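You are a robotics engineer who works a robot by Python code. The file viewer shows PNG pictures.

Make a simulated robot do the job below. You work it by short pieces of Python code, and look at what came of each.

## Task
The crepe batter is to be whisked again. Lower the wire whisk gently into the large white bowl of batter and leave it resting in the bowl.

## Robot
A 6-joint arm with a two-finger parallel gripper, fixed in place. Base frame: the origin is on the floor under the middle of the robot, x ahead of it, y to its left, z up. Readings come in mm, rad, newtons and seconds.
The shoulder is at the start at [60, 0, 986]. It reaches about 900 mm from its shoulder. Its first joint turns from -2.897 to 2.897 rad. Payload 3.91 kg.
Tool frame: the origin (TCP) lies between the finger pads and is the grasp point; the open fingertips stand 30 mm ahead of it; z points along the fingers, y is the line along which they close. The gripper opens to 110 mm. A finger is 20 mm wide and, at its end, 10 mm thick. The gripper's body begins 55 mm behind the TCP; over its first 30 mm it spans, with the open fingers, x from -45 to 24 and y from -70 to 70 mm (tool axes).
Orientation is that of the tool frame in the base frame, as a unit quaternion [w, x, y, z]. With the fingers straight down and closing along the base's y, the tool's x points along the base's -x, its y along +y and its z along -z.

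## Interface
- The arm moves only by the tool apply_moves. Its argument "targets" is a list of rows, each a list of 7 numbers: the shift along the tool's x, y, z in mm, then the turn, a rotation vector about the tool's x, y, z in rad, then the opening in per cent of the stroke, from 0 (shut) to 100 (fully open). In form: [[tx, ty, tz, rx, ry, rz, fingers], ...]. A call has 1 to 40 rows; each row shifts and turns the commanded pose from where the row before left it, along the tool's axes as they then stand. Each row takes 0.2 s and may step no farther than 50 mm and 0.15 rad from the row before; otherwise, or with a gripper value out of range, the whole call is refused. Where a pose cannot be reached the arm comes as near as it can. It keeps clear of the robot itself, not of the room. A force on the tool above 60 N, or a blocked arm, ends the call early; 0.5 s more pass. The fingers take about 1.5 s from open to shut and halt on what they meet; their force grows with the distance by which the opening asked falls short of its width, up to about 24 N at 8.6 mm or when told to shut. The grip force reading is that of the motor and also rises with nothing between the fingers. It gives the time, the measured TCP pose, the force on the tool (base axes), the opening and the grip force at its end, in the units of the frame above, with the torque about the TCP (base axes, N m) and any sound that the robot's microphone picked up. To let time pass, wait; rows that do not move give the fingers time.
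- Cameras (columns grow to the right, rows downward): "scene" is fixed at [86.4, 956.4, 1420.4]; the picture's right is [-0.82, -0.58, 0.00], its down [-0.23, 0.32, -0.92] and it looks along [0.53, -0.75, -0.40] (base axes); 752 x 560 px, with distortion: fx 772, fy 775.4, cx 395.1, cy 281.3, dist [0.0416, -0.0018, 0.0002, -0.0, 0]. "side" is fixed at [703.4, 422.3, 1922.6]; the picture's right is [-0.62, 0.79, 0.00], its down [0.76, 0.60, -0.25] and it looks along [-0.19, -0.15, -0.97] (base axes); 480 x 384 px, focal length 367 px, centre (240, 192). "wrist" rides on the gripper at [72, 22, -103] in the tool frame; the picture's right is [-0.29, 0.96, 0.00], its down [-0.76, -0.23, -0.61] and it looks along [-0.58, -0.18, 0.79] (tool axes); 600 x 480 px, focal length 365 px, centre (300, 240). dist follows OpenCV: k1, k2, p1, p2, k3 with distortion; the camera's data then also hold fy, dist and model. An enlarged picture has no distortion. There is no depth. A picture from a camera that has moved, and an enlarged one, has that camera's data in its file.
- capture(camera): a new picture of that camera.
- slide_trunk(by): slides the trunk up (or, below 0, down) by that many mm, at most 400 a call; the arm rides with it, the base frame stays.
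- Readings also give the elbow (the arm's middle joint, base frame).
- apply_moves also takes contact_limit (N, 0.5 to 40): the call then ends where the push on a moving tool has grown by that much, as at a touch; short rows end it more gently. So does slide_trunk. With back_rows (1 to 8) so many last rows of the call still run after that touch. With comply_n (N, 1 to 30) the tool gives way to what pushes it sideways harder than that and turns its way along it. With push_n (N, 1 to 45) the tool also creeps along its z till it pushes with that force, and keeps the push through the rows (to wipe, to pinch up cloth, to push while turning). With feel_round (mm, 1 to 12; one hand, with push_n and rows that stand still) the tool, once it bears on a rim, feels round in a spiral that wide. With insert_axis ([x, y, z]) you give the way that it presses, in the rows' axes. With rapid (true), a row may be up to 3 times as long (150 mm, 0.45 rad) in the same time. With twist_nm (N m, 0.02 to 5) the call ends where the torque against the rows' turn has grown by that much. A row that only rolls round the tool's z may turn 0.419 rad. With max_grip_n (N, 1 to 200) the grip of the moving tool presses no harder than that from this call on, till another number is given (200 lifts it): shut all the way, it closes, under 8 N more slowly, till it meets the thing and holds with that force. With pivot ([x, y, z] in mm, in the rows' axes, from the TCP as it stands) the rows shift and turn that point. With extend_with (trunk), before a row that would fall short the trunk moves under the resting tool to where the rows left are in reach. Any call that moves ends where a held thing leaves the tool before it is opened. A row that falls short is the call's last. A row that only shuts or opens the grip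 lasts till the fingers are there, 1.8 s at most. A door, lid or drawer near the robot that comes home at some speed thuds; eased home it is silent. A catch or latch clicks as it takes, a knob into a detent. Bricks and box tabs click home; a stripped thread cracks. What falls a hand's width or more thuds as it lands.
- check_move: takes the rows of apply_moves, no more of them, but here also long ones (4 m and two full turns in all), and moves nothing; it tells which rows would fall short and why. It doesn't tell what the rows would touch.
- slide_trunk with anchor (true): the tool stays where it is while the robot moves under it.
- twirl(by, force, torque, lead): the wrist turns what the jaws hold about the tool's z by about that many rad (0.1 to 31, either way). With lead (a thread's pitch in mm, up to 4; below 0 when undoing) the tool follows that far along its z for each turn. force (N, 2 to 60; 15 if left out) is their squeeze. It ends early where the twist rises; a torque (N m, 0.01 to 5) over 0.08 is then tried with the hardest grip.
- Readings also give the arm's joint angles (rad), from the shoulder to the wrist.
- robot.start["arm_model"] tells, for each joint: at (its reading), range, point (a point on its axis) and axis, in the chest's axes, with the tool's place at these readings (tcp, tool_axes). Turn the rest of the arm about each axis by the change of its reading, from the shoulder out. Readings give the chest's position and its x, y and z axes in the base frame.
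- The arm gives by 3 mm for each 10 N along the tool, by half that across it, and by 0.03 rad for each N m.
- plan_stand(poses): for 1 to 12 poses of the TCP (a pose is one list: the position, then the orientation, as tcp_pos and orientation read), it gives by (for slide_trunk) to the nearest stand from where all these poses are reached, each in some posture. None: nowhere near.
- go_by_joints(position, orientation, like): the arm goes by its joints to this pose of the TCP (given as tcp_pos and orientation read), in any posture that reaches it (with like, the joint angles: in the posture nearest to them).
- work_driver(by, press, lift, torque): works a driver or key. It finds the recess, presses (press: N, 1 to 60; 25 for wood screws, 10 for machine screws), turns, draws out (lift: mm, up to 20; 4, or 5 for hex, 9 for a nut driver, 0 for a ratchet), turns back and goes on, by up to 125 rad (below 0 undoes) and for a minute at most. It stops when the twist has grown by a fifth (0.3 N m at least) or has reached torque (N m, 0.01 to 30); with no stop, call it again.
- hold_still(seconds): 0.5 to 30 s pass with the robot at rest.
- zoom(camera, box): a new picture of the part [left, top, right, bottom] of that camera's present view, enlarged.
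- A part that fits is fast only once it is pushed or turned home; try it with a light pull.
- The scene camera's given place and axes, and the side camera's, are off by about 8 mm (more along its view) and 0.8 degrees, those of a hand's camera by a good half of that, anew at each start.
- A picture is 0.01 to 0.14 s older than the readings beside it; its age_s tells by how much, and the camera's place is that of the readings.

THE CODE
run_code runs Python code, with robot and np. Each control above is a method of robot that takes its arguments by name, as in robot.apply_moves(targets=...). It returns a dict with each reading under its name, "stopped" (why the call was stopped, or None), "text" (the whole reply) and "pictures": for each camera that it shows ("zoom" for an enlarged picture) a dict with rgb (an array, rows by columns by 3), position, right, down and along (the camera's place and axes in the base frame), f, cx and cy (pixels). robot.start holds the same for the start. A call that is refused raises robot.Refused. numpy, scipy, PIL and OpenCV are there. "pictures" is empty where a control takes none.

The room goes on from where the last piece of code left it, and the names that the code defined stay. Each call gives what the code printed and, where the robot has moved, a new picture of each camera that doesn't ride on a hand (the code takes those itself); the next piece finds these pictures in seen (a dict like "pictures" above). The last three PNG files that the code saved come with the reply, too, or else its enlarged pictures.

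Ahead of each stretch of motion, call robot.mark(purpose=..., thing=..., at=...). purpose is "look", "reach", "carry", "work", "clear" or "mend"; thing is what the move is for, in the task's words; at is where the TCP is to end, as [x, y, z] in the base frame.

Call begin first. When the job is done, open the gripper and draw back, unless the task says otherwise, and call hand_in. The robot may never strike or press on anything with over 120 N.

Request:
begin()

```text
The code runs in /workdir/runs/start0.
time: 0.0
tcp_pos: [409.9, -20.8, 1261.3]
orientation: [0.002, -0.001, 1.0, 0.0]
ft_force: [-0.8, 0.4, 0.0]
torque: [0.03, 0.01, 0.0]
grip_width: 110.1
grip_force: 0.0
joint angles: [0.056, 0.173, 0.0, 0.955, 0.0, 2.011, -0.058]
elbow: [93.8, -3.4, 1348.4]
trunk travel left (down, up): [-426.0, 164.0]
chest position: [0.6, -0.9, 986.6]
chest axes: [[1.0, 0.0004, -0.0003], [-0.0004, 1.0, -0.0004], [0.0003, 0.0004, 1.0]]
at 0 s; pictures: scene, side
```

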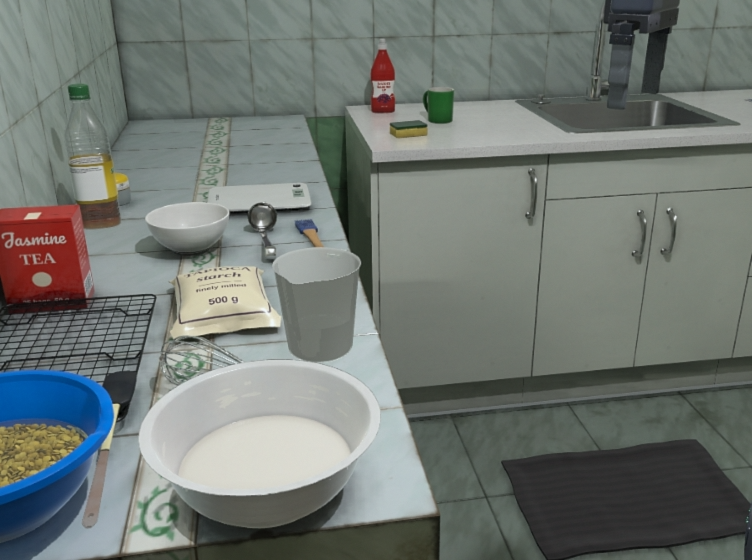

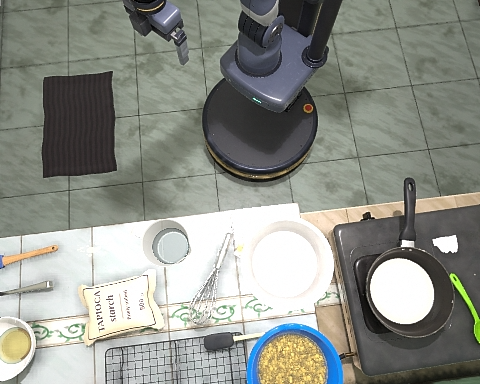

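```python
print(robot.start['text'])
print(robot.start['arm_model'])
for k,v in robot.start['pictures'].items():
    print(k,{a:b for a,b in v.items() if a!='rgb'})
z1=robot.zoom(camera='side',box=[170,210,290,330])
z2=robot.zoom(camera='scene',box=[130,300,400,540])
z3=robot.zoom(camera='side',box=[210,200,350,330])
for z in (z1,z2,z3):
    print({a:b for a,b in z['pictures']['zoom'].items() if a!='rgb'}, z['pictures']['zoom']['rgb'].shape)
```

```text
time: 0.0
tcp_pos: [409.9, -20.8, 1261.3]
orientation: [0.002, -0.001, 1.0, 0.0]
ft_force: [-0.8, 0.4, 0.0]
torque: [0.03, 0.01, 0.0]
grip_width: 110.1
grip_force: 0.0
joint angles: [0.056, 0.173, 0.0, 0.955, 0.0, 2.011, -0.058]
elbow: [93.8, -3.4, 1348.4]
trunk travel left (down, up): [-426.0, 164.0]
chest position: [0.6, -0.9, 986.6]
chest axes: [[1.0, 0.0004, -0.0003], [-0.0004, 1.0, -0.0004], [0.0003, 0.0004, 1.0]]
{'at': [0.05637, 0.17244, 0.0, 0.954, 0.0, 2.00992, -0.05672], 'range': [[-2.86234, 2.86234], [-1.46608, 2.05949], [0.0, 0.0], [0.03491, 2.6529], [-2.86234, 2.86234], [-2.00713, 2.00713], [-3.00197, 3.00197]], 'point': [[59.7, -0.3, -165.4], [59.7, -0.4, 0.2], [78.3, -1.5, 107.8], [92.4, -2.4, 363.9], [202.2, -8.6, 383.1], [408.1, -20.3, 481.4], [408.5, -20.3, 411.4]], 'axis': [[0.0003, 0.0004, -1.0], [0.0564, 0.9984, 0.0004], [0.0, 0.0, 0.0], [0.0564, 0.9984, 0.0004], [0.9013, -0.0511, 0.4301], [0.0564, 0.9984, 0.0005], [0.0055, 0.0002, -1.0]], 'slides': [False, False, False, False, False, False, False], 'tcp': [409.3, -20.3, 276.4], 'tool_axes': [[-1.0, -0.0003, -0.0055], [-0.0003, 1.0, 0.0002], [0.0055, 0.0002, -1.0]]}
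scene {'position': array([  86.4,  956.4, 1420.4]), 'right': array([-0.8151, -0.5793,  0.    ]), 'down': array([-0.2298,  0.3233, -0.918 ]), 'along': array([ 0.5318, -0.7483, -0.3966]), 'f': 772.0, 'cx': 395.1, 'cy': 281.3, 'fy': 775.4, 'dist': array([ 0.0416, -0.0018,  0.0002, -0.    ,  0.    ]), 'model': 'radial', 'age_s': 0.069}
wrist {'position': array([ 337.5,    2.7, 1363.8]), 'right': array([0.2893, 0.9573, 0.0021]), 'down': array([ 0.7578, -0.2304,  0.6105]), 'along': array([ 0.5849, -0.1751, -0.792 ]), 'f': 365.1, 'cx': 300.0, 'cy': 240.0, 'age_s': 0.048}
side {'position': array([ 703.4,  422.3, 1922.6]), 'right': array([-0.618 ,  0.7862,  0.    ]), 'down': array([ 0.7619,  0.5989, -0.2468]), 'along': array([-0.194 , -0.1525, -0.9691]), 'f': 366.9, 'cx': 240.0, 'cy': 192.0, 'age_s': 0.107}
{'position': array([ 703.4,  422.3, 1922.6]), 'right': array([-0.618 ,  0.7862,  0.    ]), 'down': array([ 0.7619,  0.5989, -0.2468]), 'along': array([-0.194 , -0.1525, -0.9691]), 'f': 1174.1, 'cx': 272.0, 'cy': -57.6, 'age_s': 0.107} (384, 480, 3)
{'position': array([  86.4,  956.4, 1420.4]), 'right': array([-0.8151, -0.5793,  0.    ]), 'down': array([-0.2298,  0.3233, -0.918 ]), 'along': array([ 0.5318, -0.7483, -0.3966]), 'f': 1820.3, 'cx': 681.2, 'cy': -43.8, 'age_s': 0.069} (561, 752, 3)
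{'position': array([ 703.4,  422.3, 1922.6]), 'right': array([-0.618 ,  0.7862,  0.    ]), 'down': array([ 0.7619,  0.5989, -0.2468]), 'along': array([-0.194 , -0.1525, -0.9691]), 'f': 1083.7, 'cx': 121.8, 'cy': -23.6, 'age_s': 0.107} (384, 480, 3)
at 0 s; pictures: 002_zoom.png, 003_zoom.png, 004_zoom.png
```

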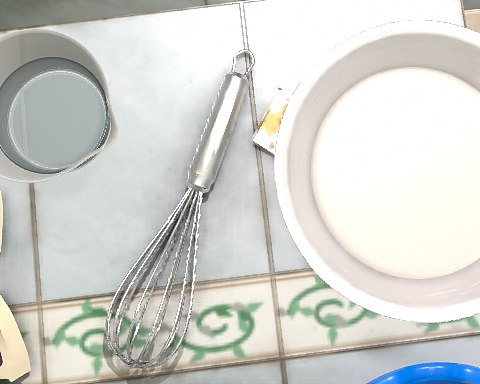

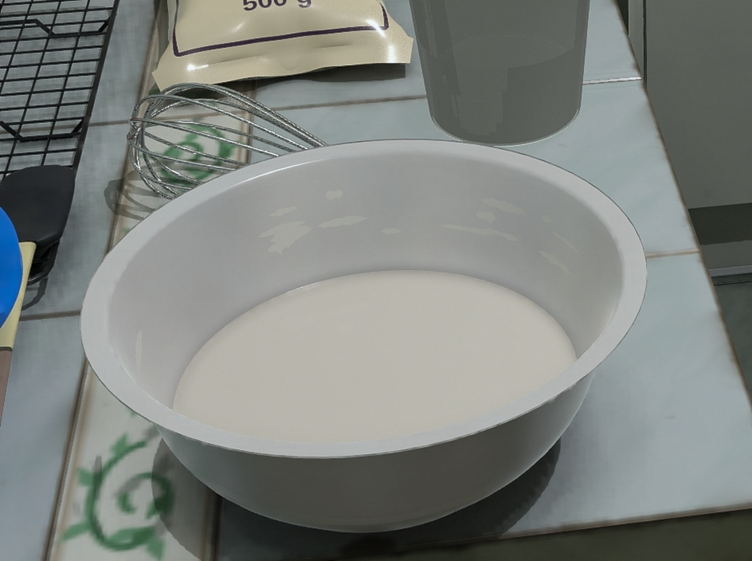

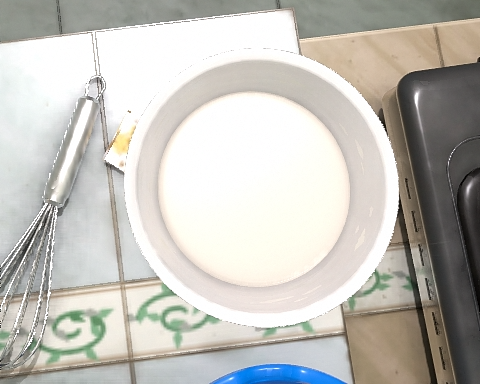

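```python
import cv2
from PIL import Image
from scipy.spatial.transform import Rotation as Rot
from scipy.optimize import least_squares
np.set_printoptions(precision=3,suppress=True)
def ray(c,u,v):
    f=c['f'];fy=c.get('fy',f)
    if c.get('dist') is not None:
        K=np.array([[f,0,c['cx']],[0,fy,c['cy']],[0,0,1.]])
        x,y=cv2.undistortPoints(np.array([[[u,v]]],float),K,np.array(c['dist']))[0,0]
    else:
        x=(u-c['cx'])/f;y=(v-c['cy'])/fy
    d=np.array(c['along'])+x*np.array(c['right'])+y*np.array(c['down'])
    return np.array(c['position'],float),d/np.linalg.norm(d)
def onz(c,u,v,z):
    o,d=ray(c,u,v);return o+d*(z-o[2])/d[2]
def proj(c,P):
    P=np.atleast_2d(P)-np.array(c['position'])
    z=P@np.array(c['along']);x=P@np.array(c['right'])/z;y=P@np.array(c['down'])/z
    if c.get('dist') is not None:
        k1,k2,p1,p2,k3=c['dist'];r2=x*x+y*y;s=1+k1*r2+k2*r2**2+k3*r2**3
        x,y=x*s+2*p1*x*y+p2*(r2+2*x*x),y*s+p1*(r2+2*y*y)+2*p2*x*y
    return np.stack([c['cx']+c['f']*x,c['cy']+c.get('fy',c['f'])*y],1)
def tri(*obs):
    A=np.zeros((3,3));b=np.zeros(3);rs=[ray(*o) for o in obs]
    for o,d in rs:
        M=np.eye(3)-np.outer(d,d);A+=M;b+=M@o
    p=np.linalg.solve(A,b)
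    return p,[round(float(np.linalg.norm(np.cross(p-o,d))),1) for o,d in rs]
Z1,Z2,Z3=[z['pictures']['zoom'] for z in (z1,z2,z3)]
S=robot.start['pictures']['scene'];D=robot.start['pictures']['side']
print('counter corner',tri((S,438,514),(Z3,293,9)))
print('bag corner',tri((Z2,411,63),(D,160,330)))
print('tile joint at edge',tri((Z2,700,252),(Z3,94,31)))
za=robot.zoom(camera='side',box=[200,215,280,279])['pictures']['zoom']
zb=robot.zoom(camera='side',box=[170,268,250,332])['pictures']['zoom']
zc=robot.zoom(camera='scene',box=[145,315,270,408])['pictures']['zoom']
```

```text
counter corner (array([418.716, 411.763, 886.391]), [0.6, 0.6])
bag corner (array([861.884, 280.417, 919.644]), [74.0, 74.0])
tile joint at edge (array([557.577, 273.498, 890.368]), [1.5, 1.5])
at 0 s; pictures: 005_zoom.png, 006_zoom.png, 007_zoom.png
```

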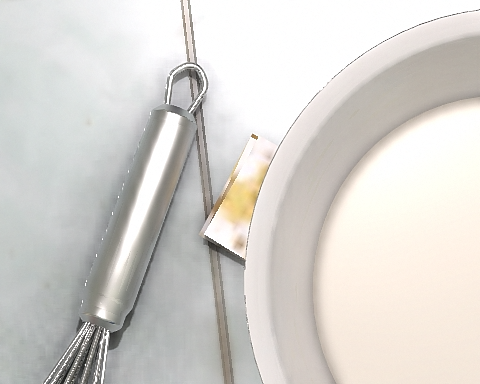

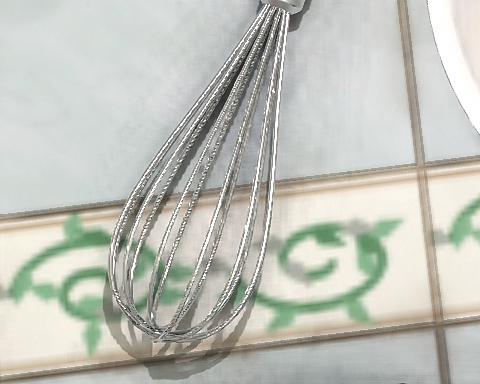

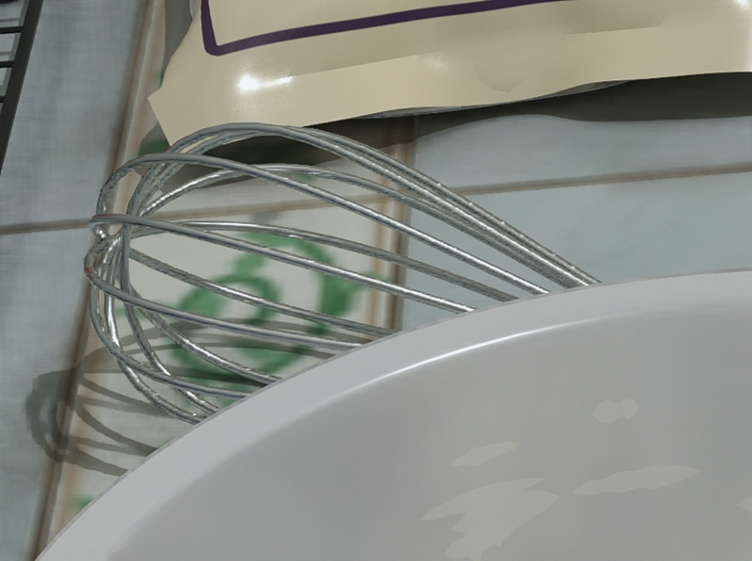

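```python
def fitcircle(obs,z0,c0=(560,480),r0=120):
    def res(p):
        out=[]
        for c,pts in obs:
            for u,v in pts:
                q=onz(c,u,v,p[2]);out.append(np.hypot(q[0]-p[0],q[1]-p[1])-p[3])
        return out
    r=least_squares(res,[c0[0],c0[1],z0,r0]);return r.x,np.round(r.fun,1)
rim=fitcircle([(Z2,[(81,325),(400,139),(647,270),(325,458),(560,170),(170,203),(160,427),(560,398)]),(Z3,[(124,185),(262,48),(399,185),(265,327),(360,90),(166,90),(164,286),(360,286)])],990)
print('rim outer',rim)
rimi=fitcircle([(Z2,[(107,320),(400,153),(623,268),(325,443)]),(Z3,[(137,185),(262,59),(387,185),(265,314)])],990)
print('rim inner',rimi)
bat=fitcircle([(Z2,[(174,405),(215,333),(300,288),(400,270),(500,286),(560,328),(577,358)]),(Z3,[(159,188),(255,92),(350,188),(255,287)])],930)
print('batter',bat)
print('tip',tri((zc,97,232),(zb,163,338)))
for z in (888,900,910):
    print(z,'ring',onz(za,189,64,z),'hend',onz(za,175,108,z),'hneck',onz(za,101,323,z),'edge',onz(za,152,108,z),onz(za,196,121,z),onz(za,83,297,z),onz(za,131,311,z))
print('sachet',onz(za,252,133,892),onz(za,202,236,892),onz(za,245,260,892))
print('jug',fitcircle([(S,[(273,265),(317,248),(361,262),(317,284)]),(D,[(143,243),(167,219),(191,240),(167,267)])],1030,(700,250),60))
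print(S['rgb'].shape)
Image.fromarray(robot.start['pictures']['wrist']['rgb']).save('w0.png')
```

```text
rim outer (array([585.519, 483.824, 976.669, 119.695]), array([ 3.8,  3.4, -1.5,  2.3, -1.1,  3. ,  3.9,  1.3, -0.4,  1.1, -2.9,
       -4.8,  1.3, -2.4, -1. , -6. ]))
rim inner (array([585.223, 483.787, 975.541, 109.291]), array([ 4.1,  1.8, -1.8,  2.4, -1. ,  1.6, -2.7, -4.4]))
batter (array([586.329, 484.293, 923.153,  87.484]), array([ 3.1,  2.3, -0. , -0.4, -1.1, -1.3,  0.3, -0.1,  2.8, -1.6, -3.9]))
tip (array([850.312, 400.383, 931.211]), [5.8, 5.8])
888 ring [588.89  301.541 888.   ] hend [609.345 309.375 888.   ] hneck [708.044 344.54  888.   ] edge [616.048 300.848 888.   ] [608.035 320.98  888.   ] [704.047 330.593 888.   ] [695.287 351.998 888.   ]
900 ring [590.218 302.942 900.   ] hend [610.436 310.684 900.   ] hneck [707.99  345.442 900.   ] edge [617.061 302.256 900.   ] [609.141 322.155 900.   ] [704.039 331.657 900.   ] [695.381 352.813 900.   ]
910 ring [591.325 304.109 910.   ] hend [611.345 311.776 910.   ] hneck [707.945 346.194 910.   ] edge [617.905 303.43  910.   ] [610.063 323.134 910.   ] [704.033 332.543 910.   ] [695.46  353.493 910.   ]
sachet [596.603 345.497 892.   ] [648.472 356.736 892.   ] [644.79  379.162 892.   ]
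jug (array([ 735.707,  221.665, 1023.509,   60.577]), array([ 2. ,  3.9, -2.9,  4.6, -1.4,  0.7, -2.1, -4.9]))
(560, 752, 3)
at 0 s; pictures: w0.png
```

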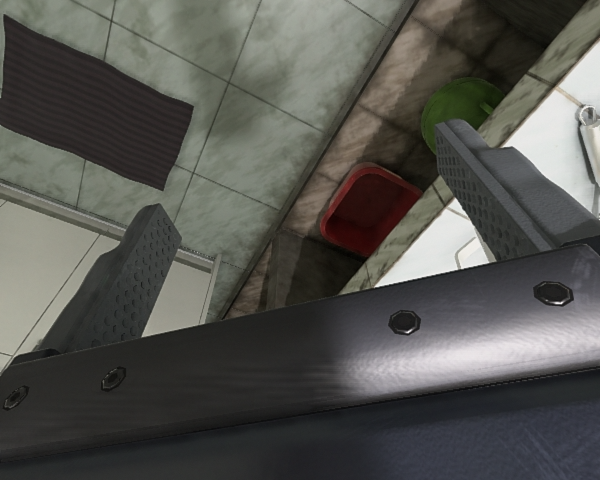

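```python
g1=robot.zoom(camera='scene',box=[560,0,720,120])['pictures']['zoom']
g2=robot.zoom(camera='side',box=[110,0,210,80])['pictures']['zoom']
j1=robot.zoom(camera='side',box=[127,210,207,274])['pictures']['zoom']
```

```text
at 0 s; pictures: 008_zoom.png, 009_zoom.png, 010_zoom.png
```

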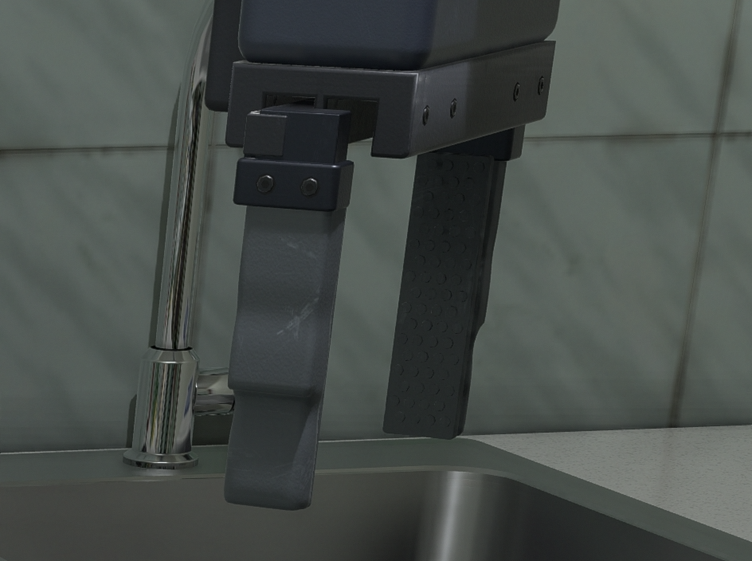

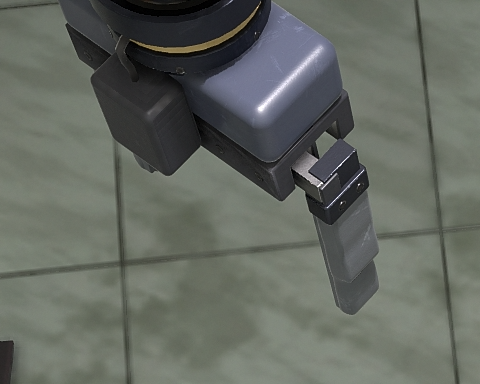

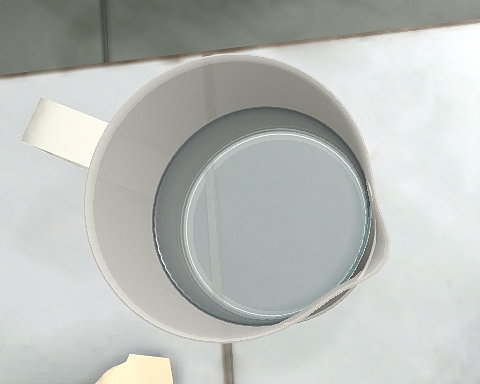

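```python
j2=robot.zoom(camera='scene',box=[230,238,400,365])['pictures']['zoom']
w1=robot.zoom(camera='wrist',box=[480,70,600,200])['pictures']['zoom']
w2=robot.zoom(camera='wrist',box=[350,0,600,300])['pictures']['zoom']
```

```text
at 0 s; pictures: 011_zoom.png, 012_zoom.png, 013_zoom.png
```

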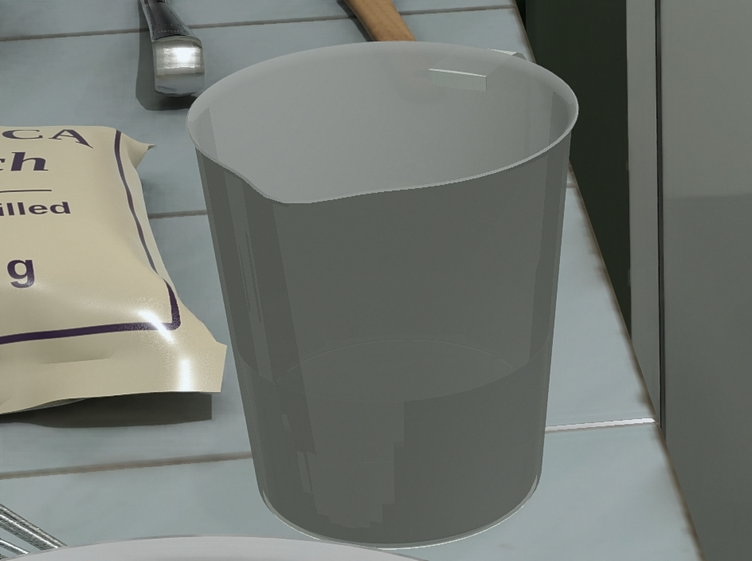

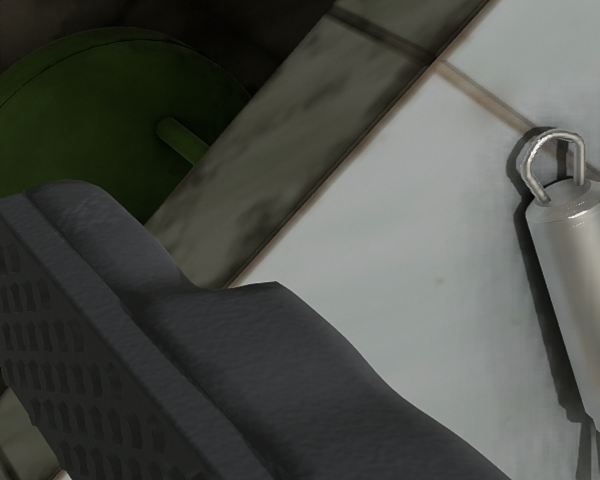

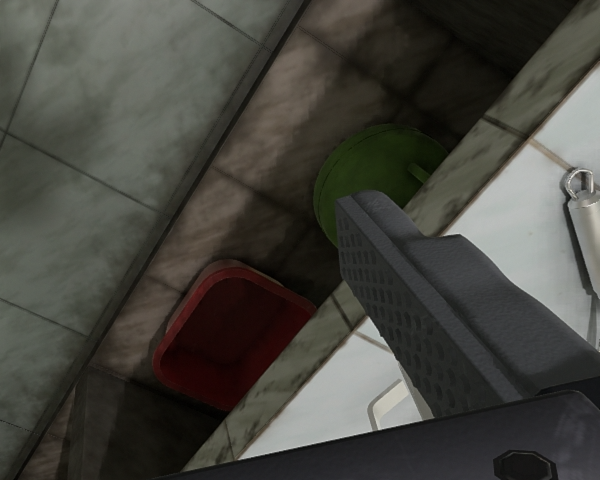

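```python
def Rq(q): return Rot.from_quat([q[1],q[2],q[3],q[0]])
def qR(R):
    x,y,z,w=R.as_quat();return [float(w),float(x),float(y),float(z)]
p0=np.array(robot.start['tcp_pos']);R0=Rq(robot.start['orientation'])
T=lambda v:p0+R0.apply(v)
for v in ([10,55,30],[-10,55,30],[10,65,30],[-10,65,30],[10,-55,30],[-10,-55,30],[24,50,-55],[-24,50,-55],[24,-50,-55],[-24,-50,-55],[72,22,-103]):
    print(v,proj(g1,T(v)),proj(g2,T(v)),proj(D,T(v)))
inv=lambda p:R0.inv().apply(p-p0)
print('housing -x+y low',inv(tri((g1,226,143),(g2,281,201))[0]))
print('housing -x+y top',inv(tri((g1,234,62),(g2,274,170))[0]))
print('housing +x+y top',inv(tri((g1,417,72),(g2,347,92))[0]))
print('housing +x+y low',inv(tri((g1,407,158),(g2,353,126))[0]))
print('screw',tri((g1,265,183),(g2,343,206)),tri((g1,310,186),(g2,359,186)))
print('spout',tri((j2,283,203),(j1,386,268)))
print('jug',fitcircle([(j2,[(187,120),(400,41),(579,108),(280,58),(520,58),(500,167)]),(j1,[(84,200),(225,54),(230,343),(125,97),(330,100),(127,302)])],1030,(700,250),60))
print('joint at edge',tri((Z2,700,252),(Z3,94,31),(w1,440,64)),tri((Z3,94,31),(w1,440,64)),tri((Z2,700,252),(w1,440,64)))
print('ring',tri((za,189,65),(w1,552,133)))
```

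```text
[10, 55, 30] [[319.446 543.552]] [[361.228 266.696]] [[185.255  55.56 ]]
[-10, 55, 30] [[244.137 534.177]] [[332.209 297.62 ]] [[179.21   62.003]]
[10, 65, 30] [[305.516 550.08 ]] [[378.351 278.805]] [[188.823  58.083]]
[-10, 65, 30] [[229.761 540.556]] [[349.363 309.851]] [[182.783  64.551]]
[10, -55, 30] [[459.087 478.11 ]] [[177.144 136.515]] [[146.904  28.439]]
[-10, -55, 30] [[388.395 470.164]] [[147.82  166.148]] [[140.795  34.612]]
[24, 50, -55] [[424.607 200.53 ]] [[344.217 107.323]] [[181.711  22.357]]
[-24, 50, -55] [[236.494 186.94 ]] [[265.948 188.317]] [[165.405  39.231]]
[24, -50, -55] [[549.322 164.793]] [[158.679 -20.794]] [[143.057  -4.334]]
[-24, -50, -55] [[372.2   153.139]] [[79.606 56.773]] [[126.583  11.826]]
[72, 22, -103] [[689.064  -4.791]] [[ 350.627 -102.019]] [[183.047 -21.256]]
housing -x+y low [-26.014  62.597 -64.854]
housing -x+y top [-25.848  63.674 -83.977]
housing +x+y top [ 18.899  62.204 -83.377]
housing +x+y low [ 18.883  61.409 -63.579]
screw (array([ 418.708,   57.938, 1319.051]), [3.3, 3.3]) (array([ 407.76 ,   56.946, 1318.928]), [3.3, 3.3])
spout (array([ 720.689,  285.954, 1022.115]), [1.7, 1.7])
jug (array([ 738.812,  217.543, 1024.708,   58.708]), array([ 4.6,  0.1, -1.6,  0.6, -2.1, -0.4, -0.1,  2.3, -2.3,  3.2, -1. ,
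       -3.1]))
joint at edge (array([555.772, 273.366, 888.621]), [3.4, 1.2, 3.7]) (array([554.344, 272.992, 885.917]), [1.9, 1.9]) (array([555.391, 274.299, 888.718]), [3.5, 3.5])
ring (array([587.006, 305.354, 895.957]), [4.1, 4.1])
at 0 s; pictures: none, as the robot has not moved
```

```python
def adj(c,d):
    c=dict(c);R=Rot.from_rotvec(d[3:]);c['position']=np.array(c['position'])+d[:3]
    for k in('right','down','along'):c[k]=R.apply(c[k])
    return c
def adjw(c,d,Rt):
    return adj(c,np.r_[Rt.apply(d[:3]),Rt.apply(d[3:])])
for c in (S,Z2,zc,g1,j2): c['cam']='S'
for c in (D,Z1,Z3,za,zb,g2,j1): c['cam']='D'
for c in (w1,w2): c['cam']='W';c['Rt']=R0
pts={'corner':[(S,438,514),(Z3,293,9)],
 'joint':[(Z2,700,252),(Z3,94,31),(w1,440,64)],
 'joint2':[(j2,657,421),(j1,107,66),(w2,355,331)],
 'tip':[(zc,97,232),(zb,163,338)],
 'spout':[(j2,283,203),(j1,386,268)],
 'ring':[(za,189,65),(w1,552,133)],
 's1':[(g1,265,183),(g2,343,206)],'s2':[(g1,310,186),(g2,359,186)]}
circ={'rim':([(Z2,[(81,325),(400,139),(647,270),(325,458),(560,170),(170,203),(160,427),(560,398)]),(Z3,[(124,185),(262,48),(399,185),(265,327)]),(za,[(245,280),(470,11),(320,92),(262,383)])],[585,484,977,120]),
 'rimi':([(Z2,[(107,320),(400,153),(623,268),(325,443)]),(Z3,[(137,185),(262,59),(387,185),(265,314)])],[585,484,977,110]),
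 'bat':([(Z2,[(174,405),(215,333),(300,288),(400,270),(500,286),(560,328),(577,358)]),(Z3,[(159,188),(255,92),(350,188),(255,287)])],[585,484,923,87]),
 'jug':([(j2,[(187,120),(400,41),(579,108),(280,58),(520,58),(500,167)]),(j1,[(84,200),(225,54),(230,343),(125,97),(330,100),(127,302)])],[738,218,1024,59])}
def camfix(c,x):
    if c['cam']=='S':return adj(c,x[0:6])
    if c['cam']=='D':return adj(c,x[6:12])
    return adjw(c,x[12:18],c['Rt'])
basef={'S':772,'D':367,'W':365}
known=[]
def run_ba():
    pk=list(pts);ck=list(circ)
    x0=np.r_[np.zeros(18),23,52,-55,-75,np.concatenate([tri(*pts[k])[0] for k in pk]),np.concatenate([circ[k][1] for k in ck])]
    def res(x,show=False):
        out=list(x[0:3]/6)+list(x[3:6]/0.009)+list(x[6:9]/6)+list(x[9:12]/0.009)+list(x[12:15]/3)+list(x[15:18]/0.005)
        cache={}
        def cf(c):
            if id(c) not in cache: cache[id(c)]=camfix(c,x)
            return cache[id(c)]
        def rp(c,P,u,v,s=0.6): return list((proj(cf(c),P)[0]-[u,v])/c['f']*basef[c['cam']]/s)
        a,b,l,t=x[18:22]
        out+=[(l+55)/2]
        G=[(g1,[-10,65,30],223,504),(g1,[10,65,30],307,512),(g1,[-10,-55,30],383,433),(g1,[10,-55,30],453,439),
           (g1,[a,b,l],407,158),(g1,[a,b,t],417,72),(g1,[-a,b,l],226,143),(g1,[-a,b,t],234,62),(g1,[a,-b,l],546,117),(g1,[a,-b,t],556,41),
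           (g2,[-a,b,l],281,201),(g2,[-a,b,t],274,170),(g2,[a,b,t],347,92),(g2,[a,b,l],353,126),(g2,[-a,-b,l],79,60),(g2,[-a,-b,t],65,26),(g2,[-10,65,30],349,317),(g2,[10,65,30],380,286)]
        for c,v,u,w in G:
            r=rp(c,T(v),u,w);out+=r
            if show:print('g',np.round(r,1),end=' ')
        for c,P,u,w in known:
            r=rp(c,P,u,w,2);out+=r
            if show:print('k',np.round(r,1),end=' ')
        i=22
        for k in pk:
            r=[]
            for c,u,v in pts[k]: r+=rp(c,x[i:i+3],u,v,1.0 if c['cam']=='W' else .6)
            out+=r
            if show:print('\n',k,x[i:i+3],np.round(r,1),end='');sol[k]=x[i:i+3]
            i+=3
        for k in ck:
            p=x[i:i+4];r=[]
            for c,ps in circ[k][0]:
                for u,v in ps:
                    q=onz(cf(c),u,v,p[2]);r.append((np.hypot(q[0]-p[0],q[1]-p[1])-p[3])/1.2)
            out+=r
            if show:print('\n',k,p,np.round(r,1),end='');sol[k]=p
            i+=4
        return np.array(out)
    r=least_squares(res,x0,loss='soft_l1',x_scale='jac')
    res(r.x,True);print('\n',r.x[:22]);return r.x
sol={}
X=run_ba()
zaf=camfix(za,X)
zt=sol['joint'][2]
print('hend',onz(zaf,175,108,zt+12),'neck',onz(zaf,101,323,zt+23))
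```

```text
g [ 0.  -0.5] g [-2.7 -0.1] g [-0.1 -0.3] g [0.3 0.3] g [ 0.1 -0.6] g [0.3 0.1] g [0.1 0.5] g [0.3 0.3] g [-0.2  0.3] g [ 0.1 -0.1] g [-0.2  0.3] g [-0.9  0. ] g [0.  0.2] g [ 0.3 -0. ] g [ 0.  -0.5] g [-0.  -0.8] g [0.6 0. ] g [-0.2  0.2] 
 corner [415.264 415.81  884.719] [ 0.  -0.   0.   0.1]
 joint [557.413 272.485 882.184] [ 0.2  0.  -1.8  0.6  0.3 -0.4]
 joint2 [702.86  128.2   881.208] [-0.7  0.1 24.4 -2.9 -0.8  0.8]
 tip [851.464 402.014 925.024] [ 0.5 -0.   0.2  1.3]
 spout [ 719.792  285.038 1014.433] [-0.4  0.1 -0.1 -1.3]
 ring [589.189 305.977 892.561] [ 0.2 -0.  -0.1  0.1]
 s1 [ 415.195   51.266 1310.565] [ 0. -0. -0.  0.]
 s2 [ 404.182   50.361 1310.499] [ 0.1 -0.1 -0.1  0.2]
 rim [582.83  486.498 973.468 119.881] [-0.2  1.2 -0.2 -0.4 -1.  -0.2 -0.1  1.   0.1 -0.   0.2 -0.1 -0.1 -0.
 -0.3  0.3]
 rimi [582.322 486.837 972.746 109.371] [ 0.1 -0.  -0.2 -0.  -0.1  0.3 -0.1  0.1]
 bat [582.799 487.164 919.235  88.267] [-0.3  0.6 -0.3  0.1 -0.1 -0.3  0.7 -0.2 -0.1 -0.2  0.2]
 jug [ 740.009  215.127 1015.258   59.26 ] [ 1.2  0.2  0.4 -0.5 -0.4 -0.6 -0.5  0.7  0.6  1.3 -0.9 -1.2]
 [  1.528  -5.395  -4.632   0.006  -0.     -0.003   2.727   1.374  12.077
   0.003   0.002   0.002  -0.687  -3.004  -1.452   0.002  -0.002   0.003
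  22.833  54.908 -55.711 -75.047]
hend [609.849 313.572 894.184] neck [708.987 349.924 905.184]
at 0 s; pictures: none, as the robot has not moved
```

```python
pts['joint2']=[(j2,657,421),(w2,355,331)]
X=run_ba()
zaf=camfix(za,X);zt=883.
hend=onz(zaf,175,108,zt+12);neck=onz(zaf,101,323,zt+24)
print(hend,neck,np.linalg.norm(neck-hend),np.linalg.norm(sol['tip']-neck))
def obstacles():
    th=np.linspace(0,2*np.pi,240);P={}
    c=sol['rim'];L=[]
    for r,z in((c[3],c[2]),(c[3],c[2]-5),(c[3]-5,c[2]),(c[3]-10,c[2]),(c[3]-10,c[2]-15),(c[3]-17,c[2]-35)):
        L.append(np.c_[c[0]+r*np.cos(th),c[1]+r*np.sin(th),0*th+z])
    P['bowl']=np.vstack(L)
    c=sol['jug'];L=[]
    for dz in range(0,120,6):
        r=c[3]-dz*0.09;L.append(np.c_[c[0]+r*np.cos(th),c[1]+r*np.sin(th),0*th+c[2]-dz])
    jf=camfix(j1,X)
    sp=np.array([onz(jf,u,v,c[2]) for u,v in[(372,180),(379,207),(386,230),(390,250),(386,268),(372,282),(352,292),(330,304)]])
    L.append(sp);P['jug']=np.vstack(L);return P
OB=obstacles()
def boxes(op):
    return [((-24,-56,-135),(24,56,-55)),((-46,-20,-125),(-23,20,-60)),((-42,-42,-205),(42,42,-125)),((57,7,-120),(87,37,-90)),
            ((-13,op/2,-70),(13,op/2+16,5)),((-13,-op/2-16,-70),(13,-op/2,5)),((-10,op/2,5),(10,op/2+10,30)),((-10,-op/2-10,5),(10,-op/2,30))]
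def clear(p,R,op):
    out={}
    for k,P in OB.items():
        Q=R.inv().apply(P-p);m=1e9
        for lo,hi in boxes(op):
            d=np.maximum(np.array(lo)-Q,Q-np.array(hi));s=np.linalg.norm(np.maximum(d,0),axis=1)+np.minimum(d.max(1),0);m=min(m,s.min())
        out[k]=round(float(m),1)
    return out
Rdown=Rot.from_matrix(np.diag([-1.,1,-1]))
def grasp(back,tilt,roll,gap=3.):
    a=(neck-hend)/np.linalg.norm(neck-hend);yaw=np.arctan2(a[1],a[0])
    R=Rot.from_rotvec(a*np.radians(roll))*Rot.from_euler('z',yaw)*Rot.from_euler('y',-np.radians(tilt))*Rdown
    g=neck-a*back;z=R.apply([0,0,1])
    low=min((g+R.apply([sx*10,sy*32,30]))[2] for sx in(-1,1) for sy in(-1,1))
    s=(zt+gap-low)/z[2]
    return g+z*s,R,s
for back in(14,20,28):
  for tilt in(10,14,18,24):
    row=[]
    for roll in(0,4,7,10,13):
        p,R,s=grasp(back,tilt,roll);c=clear(p,R,44);row.append((roll,c['bowl'],c['jug'],round(30+s)))
    w=p-R.apply([0,0,205]);print(back,tilt,row,round(np.linalg.norm(w-[60,0,986])))
```

```text
g [ 0.1 -0.4] g [-2.6 -0. ] g [-0.3 -0.2] g [0.2 0.3] g [ 0.2 -0.6] g [0.3 0.1] g [0.1 0.5] g [0.3 0.2] g [-0.2  0.3] g [ 0.  -0.1] g [-0.2  0.3] g [-0.9  0.1] g [0.  0.2] g [ 0.4 -0. ] g [ 0.  -0.6] g [-0.  -0.9] g [ 0.7 -0. ] g [-0.1  0.1] 
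 corner [415.594 415.883 884.167] [ 0.  -0.   0.   0.1]
 joint [556.607 274.16  883.078] [ 0.1 -0.  -0.6  0.4  0.1 -0.3]
 joint2 [699.424 131.774 883.512] [0.  0.  0.  0.1]
 tip [851.775 402.223 924.758] [ 0.4 -0.   0.2  0.9]
 spout [ 720.045  285.179 1014.211] [-0.5  0.1 -0.1 -1.5]
 ring [588.64  307.619 893.46 ] [ 1.3 -0.2 -0.2  0.5]
 s1 [ 415.223   51.349 1310.659] [ 0.  -0.  -0.   0.1]
 s2 [ 404.208   50.439 1310.594] [ 0.1 -0.1 -0.1  0.3]
 rim [583.069 486.887 973.301 119.946] [-0.2  1.2 -0.2 -0.4 -1.  -0.2 -0.1  1.   0.1 -0.   0.2 -0.1 -0.1 -0.
 -0.3  0.3]
 rimi [582.563 487.242 972.586 109.428] [ 0.1 -0.1 -0.2 -0.1 -0.1  0.3 -0.1  0.1]
 bat [583.098 487.514 918.957  88.336] [-0.3  0.5 -0.3  0.1 -0.1 -0.3  0.7 -0.2 -0.1 -0.2  0.2]
 jug [ 740.513  215.159 1014.918   59.343] [ 1.   0.2  0.5 -0.6 -0.2 -0.6 -0.5  0.5  0.8  1.1 -0.9 -1.1]
 [  2.083  -4.324  -4.387   0.006   0.     -0.004   1.063   2.325  13.023
   0.003  -0.      0.003  -1.295  -0.923  -0.151   0.001  -0.002   0.002
  22.854  55.    -55.809 -75.166]
[610.56  313.934 895.   ] [709.62  350.478 907.   ] 106.26556980933599 152.31852335631618
14 10 [(0, -1.6, 7.8, 18), (4, 2.9, 0.1, 16), (7, 7.6, -5.0, 14), (10, 13.3, -8.6, 13), (13, 19.0, -13.4, 11)] 694
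14 14 [(0, -2.5, 8.8, 18), (4, 1.9, 1.0, 15), (7, 6.0, -0.8, 14), (10, 11.3, -7.0, 12), (13, 16.9, -7.7, 10)] 678
14 18 [(0, -3.1, 10.5, 17), (4, 1.3, 5.3, 15), (7, 4.9, 0.5, 13), (10, 9.4, -1.2, 12), (13, 14.8, -5.9, 10)] 663
14 24 [(0, -3.9, 16.6, 17), (4, 0.7, 12.0, 14), (7, 4.1, 7.3, 13), (10, 7.9, 5.1, 11), (13, 12.2, -1.4, 9)] 640
20 10 [(0, -2.5, 8.8, 17), (4, 1.9, 1.0, 15), (7, 7.0, -2.7, 13), (10, 12.7, -7.0, 12), (13, 18.5, -9.5, 10)] 688
20 14 [(0, -3.4, 9.8, 17), (4, 1.2, 5.0, 15), (7, 5.4, -0.8, 13), (10, 10.9, -1.3, 11), (13, 16.6, -7.7, 10)] 672
20 18 [(0, -3.7, 14.0, 16), (4, 0.8, 7.8, 14), (7, 4.6, 5.1, 12), (10, 9.1, -0.6, 11), (13, 14.7, -2.0, 9)] 657
20 24 [(0, -4.2, 20.6, 16), (4, 0.5, 15.0, 14), (7, 3.9, 11.8, 12), (10, 8.0, 6.1, 10), (13, 12.3, 2.7, 9)] 633
28 10 [(0, -3.4, 10.0, 16), (4, 1.0, 5.2, 14), (7, 6.5, -0.8, 13), (10, 12.4, -1.7, 11), (13, 18.2, -7.7, 9)] 680
28 14 [(0, -3.9, 14.2, 16), (4, 0.9, 7.9, 14), (7, 5.1, 5.1, 12), (10, 10.7, -1.1, 10), (13, 16.5, -2.0, 9)] 664
28 18 [(0, -4.2, 18.3, 16), (4, 0.7, 12.8, 13), (7, 4.5, 8.4, 12), (10, 9.3, 5.1, 10), (13, 14.9, -1.0, 8)] 649
28 24 [(0, -4.2, 25.0, 15), (4, 0.5, 19.9, 13), (7, 4.3, 15.3, 11), (10, 8.4, 11.8, 9), (13, 13.0, 6.9, 8)] 625
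at 0 s; pictures: none, as the robot has not moved
```

```python
from scipy.spatial.transform import Slerp
def rows_from(p,R,poses):
    rows=[]
    for q,Q,g in poses:
        rows.append([*map(float,R.inv().apply(q-p)),*map(float,(R.inv()*Q).as_rotvec()),float(g)]);p,R=q,Q
    return rows
def ease(n): 
    t=np.arange(1,n+1)/n;return 0.5-0.5*np.cos(np.pi*t)
def bez(P,s):
    P=[np.array(p,float) for p in P]
    while len(P)>1:P=[a+(b-a)*s for a,b in zip(P[:-1],P[1:])]
    return P[0]
def slerp(A,B,s): return A*Rot.from_rotvec((A.inv()*B).as_rotvec()*s)
for back in (30,34):
  for tilt in (20,23,26):
    print(back,tilt,[(roll,clear(*grasp(back,tilt,roll)[:2],44),round(30+grasp(back,tilt,roll)[2],1)) for roll in (9,11,13)])
pg,Rg,s=grasp(32,23,11)
a=(neck-hend)/np.linalg.norm(neck-hend);ah=np.r_[a[:2],0];ah/=np.linalg.norm(ah)
up=np.array([0,0,1.])*np.cos(np.radians(23))-ah*np.sin(np.radians(23))
print(pg,qR(Rg),s)
print([clear(pg+up*d,Rg,46) for d in range(0,130,15)])
print([clear(pg-Rg.apply([0,0,d]),Rg,46) for d in range(0,130,15)])
ppre=pg-Rg.apply([0,0,75])
ctrl=[p0,pg-Rg.apply([0,0,230]),ppre]
poses=[(bez(ctrl,s),slerp(R0,Rg,min(1,s*1.1)),100+(42-100)*min(1,s*1.2)) for s in ease(20)]
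rows=rows_from(p0,R0,poses)
print(ppre,np.round([np.linalg.norm(r[:3]) for r in rows]),[clear(q,Q,g*1.1) for q,Q,g in poses[-8:]])
print(robot.check_move(targets=rows+[[0,0,75,0,0,0,42]])['text'])
side=np.cross([0,0,1],ah)
Rp=Rot.from_rotvec(side*np.radians(27))*Rot.from_rotvec(-a*np.radians(11))*Rg
pp=np.r_[sol['rim'][:2],975]-ah*85-Rp.apply([0,0,21])
print(robot.check_move(targets=rows_from(p0,R0,[(ppre,Rg,42),(pg,Rg,42),(pg+[0,0,120],Rg,42),(pp+[0,0,55],Rg,42),(pp+[0,0,20],Rp,42),(pp,Rp,42)]))['text'])
```

```text
30 20 [(9, {'bowl': 7.3, 'jug': 8.4}, np.float64(10.0)), (11, {'bowl': 10.7, 'jug': 5.6}, np.float64(8.9)), (13, {'bowl': 14.3, 'jug': 3.0}, np.float64(7.8))]
30 23 [(9, {'bowl': 7.1, 'jug': 12.8}, np.float64(9.6)), (11, {'bowl': 10.1, 'jug': 10.0}, np.float64(8.5)), (13, {'bowl': 13.4, 'jug': 6.7}, np.float64(7.4))]
30 26 [(9, {'bowl': 7.0, 'jug': 16.6}, np.float64(9.3)), (11, {'bowl': 9.9, 'jug': 13.7}, np.float64(8.2)), (13, {'bowl': 12.9, 'jug': 10.8}, np.float64(7.0))]
34 20 [(9, {'bowl': 7.7, 'jug': 10.9}, np.float64(9.5)), (11, {'bowl': 11.0, 'jug': 8.6}, np.float64(8.4)), (13, {'bowl': 14.7, 'jug': 5.1}, np.float64(7.3))]
34 23 [(9, {'bowl': 7.5, 'jug': 15.4}, np.float64(9.1)), (11, {'bowl': 10.6, 'jug': 12.2}, np.float64(8.0)), (13, {'bowl': 13.9, 'jug': 9.1}, np.float64(6.9))]
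34 26 [(9, {'bowl': 7.3, 'jug': 18.5}, np.float64(8.8)), (11, {'bowl': 10.4, 'jug': 15.8}, np.float64(7.7)), (13, {'bowl': 13.5, 'jug': 13.1}, np.float64(6.5))]
[673.239 332.819 923.012] [0.17857546891384007, -0.16321880769423053, 0.9616969407104848, 0.12887752692060073] -21.73406120293822
[{'bowl': 10.3, 'jug': 11.1}, {'bowl': 18.3, 'jug': 13.4}, {'bowl': 19.5, 'jug': 15.7}, {'bowl': 16.8, 'jug': 17.4}, {'bowl': 16.2, 'jug': 24.0}, {'bowl': 17.5, 'jug': 35.2}, {'bowl': 19.1, 'jug': 43.9}, {'bowl': 28.0, 'jug': 46.2}, {'bowl': 39.8, 'jug': 50.8}]
[{'bowl': 10.3, 'jug': 11.1}, {'bowl': 19.8, 'jug': 11.1}, {'bowl': 25.0, 'jug': 11.1}, {'bowl': 25.0, 'jug': 11.1}, {'bowl': 27.0, 'jug': 16.0}, {'bowl': 31.3, 'jug': 27.7}, {'bowl': 34.4, 'jug': 31.2}, {'bowl': 41.8, 'jug': 31.3}, {'bowl': 52.1, 'jug': 33.5}]
[650.634 309.855 990.738] [ 5. 13. 21. 29. 34. 39. 41. 42. 42. 40. 37. 34. 30. 26. 21. 17. 13. 10.
  6.  2.] [{'bowl': 91.8, 'jug': 47.4}, {'bowl': 71.6, 'jug': 38.1}, {'bowl': 55.3, 'jug': 33.9}, {'bowl': 42.9, 'jug': 31.1}, {'bowl': 35.6, 'jug': 31.2}, {'bowl': 32.5, 'jug': 31.2}, {'bowl': 31.4, 'jug': 29.4}, {'bowl': 31.2, 'jug': 27.7}]
every row is in reach
every row is in reach
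at 0 s; pictures: scene, side
```

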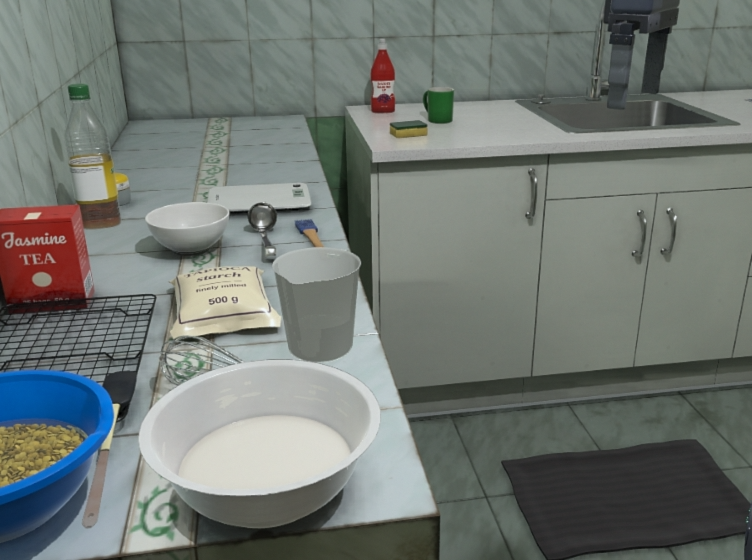

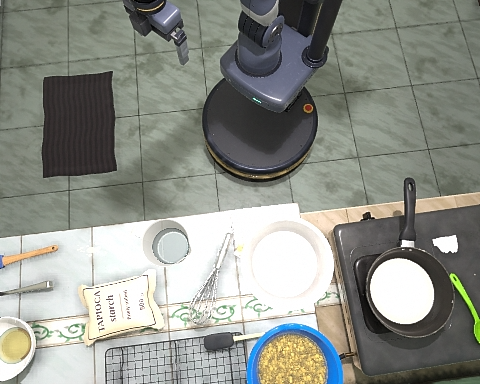

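```python
pg,Rg,s=grasp(31,25,10.5)
ppre=pg-Rg.apply([0,0,75])
ctrl=[p0,pg-Rg.apply([0,0,230]),ppre]
poses=[(bez(ctrl,s),slerp(R0,Rg,min(1,s*1.1)),100+(40-100)*min(1,s*1.2)) for s in ease(20)]
print([clear(q,Q,g*1.1) for q,Q,g in poses[-8:]])
robot.mark(purpose='reach',thing='wire whisk',at=[float(v) for v in pg])
r=robot.apply_moves(targets=rows_from(p0,R0,poses))
print(r['text'],ppre,qR(Rg))
p1=np.array(r['tcp_pos']);R1=Rq(r['orientation'])
W1=robot.capture(camera='wrist')['pictures']['wrist'];W1['cam']='W';W1['Rt']=R1
s1=robot.zoom(camera='scene',box=[170,170,450,400])['pictures']['zoom'];s1['cam']='S'
d1=robot.zoom(camera='side',box=[160,180,285,280])['pictures']['zoom'];d1['cam']='D'
Image.fromarray(W1['rgb']).resize((1200,960),Image.LANCZOS).save('a.png');Image.fromarray(s1['rgb']).save('b.png');Image.fromarray(d1['rgb']).resize((960,768),Image.LANCZOS).save('c.png')
```

```text
[{'bowl': 90.3, 'jug': 50.5}, {'bowl': 70.2, 'jug': 41.6}, {'bowl': 54.2, 'jug': 37.5}, {'bowl': 42.2, 'jug': 34.7}, {'bowl': 35.4, 'jug': 34.7}, {'bowl': 32.8, 'jug': 34.8}, {'bowl': 31.7, 'jug': 30.9}, {'bowl': 31.6, 'jug': 29.3}]
time: 4.9
tcp_pos: [647.9, 309.9, 989.4]
orientation: [0.197, -0.16, 0.959, 0.125]
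ft_force: [-0.1, -0.3, -0.9]
torque: [0.01, 0.0, -0.02]
grip_width: 43.6
grip_force: 0.1
joint angles: [-0.443, 0.824, 0.0, 0.901, 0.161, 0.967, 0.051]
elbow: [284.2, 109.3, 1254.2]
joints allow a turn about the tool's z of: [2.967, -2.967]
trunk travel left (down, up): [-426.0, 164.0]
chest position: [0.5, -0.3, 985.1]
chest axes: [[1.0, 0.0, -0.0009], [0.0, 1.0, -0.001], [0.0009, 0.001, 1.0]] [648.38  310.104 989.473] [0.19617873694966004, -0.16146308022458727, 0.9587466876336537, 0.1274690779943198]
at 5 s; pictures: scene, side, a.png, b.png, c.png
```

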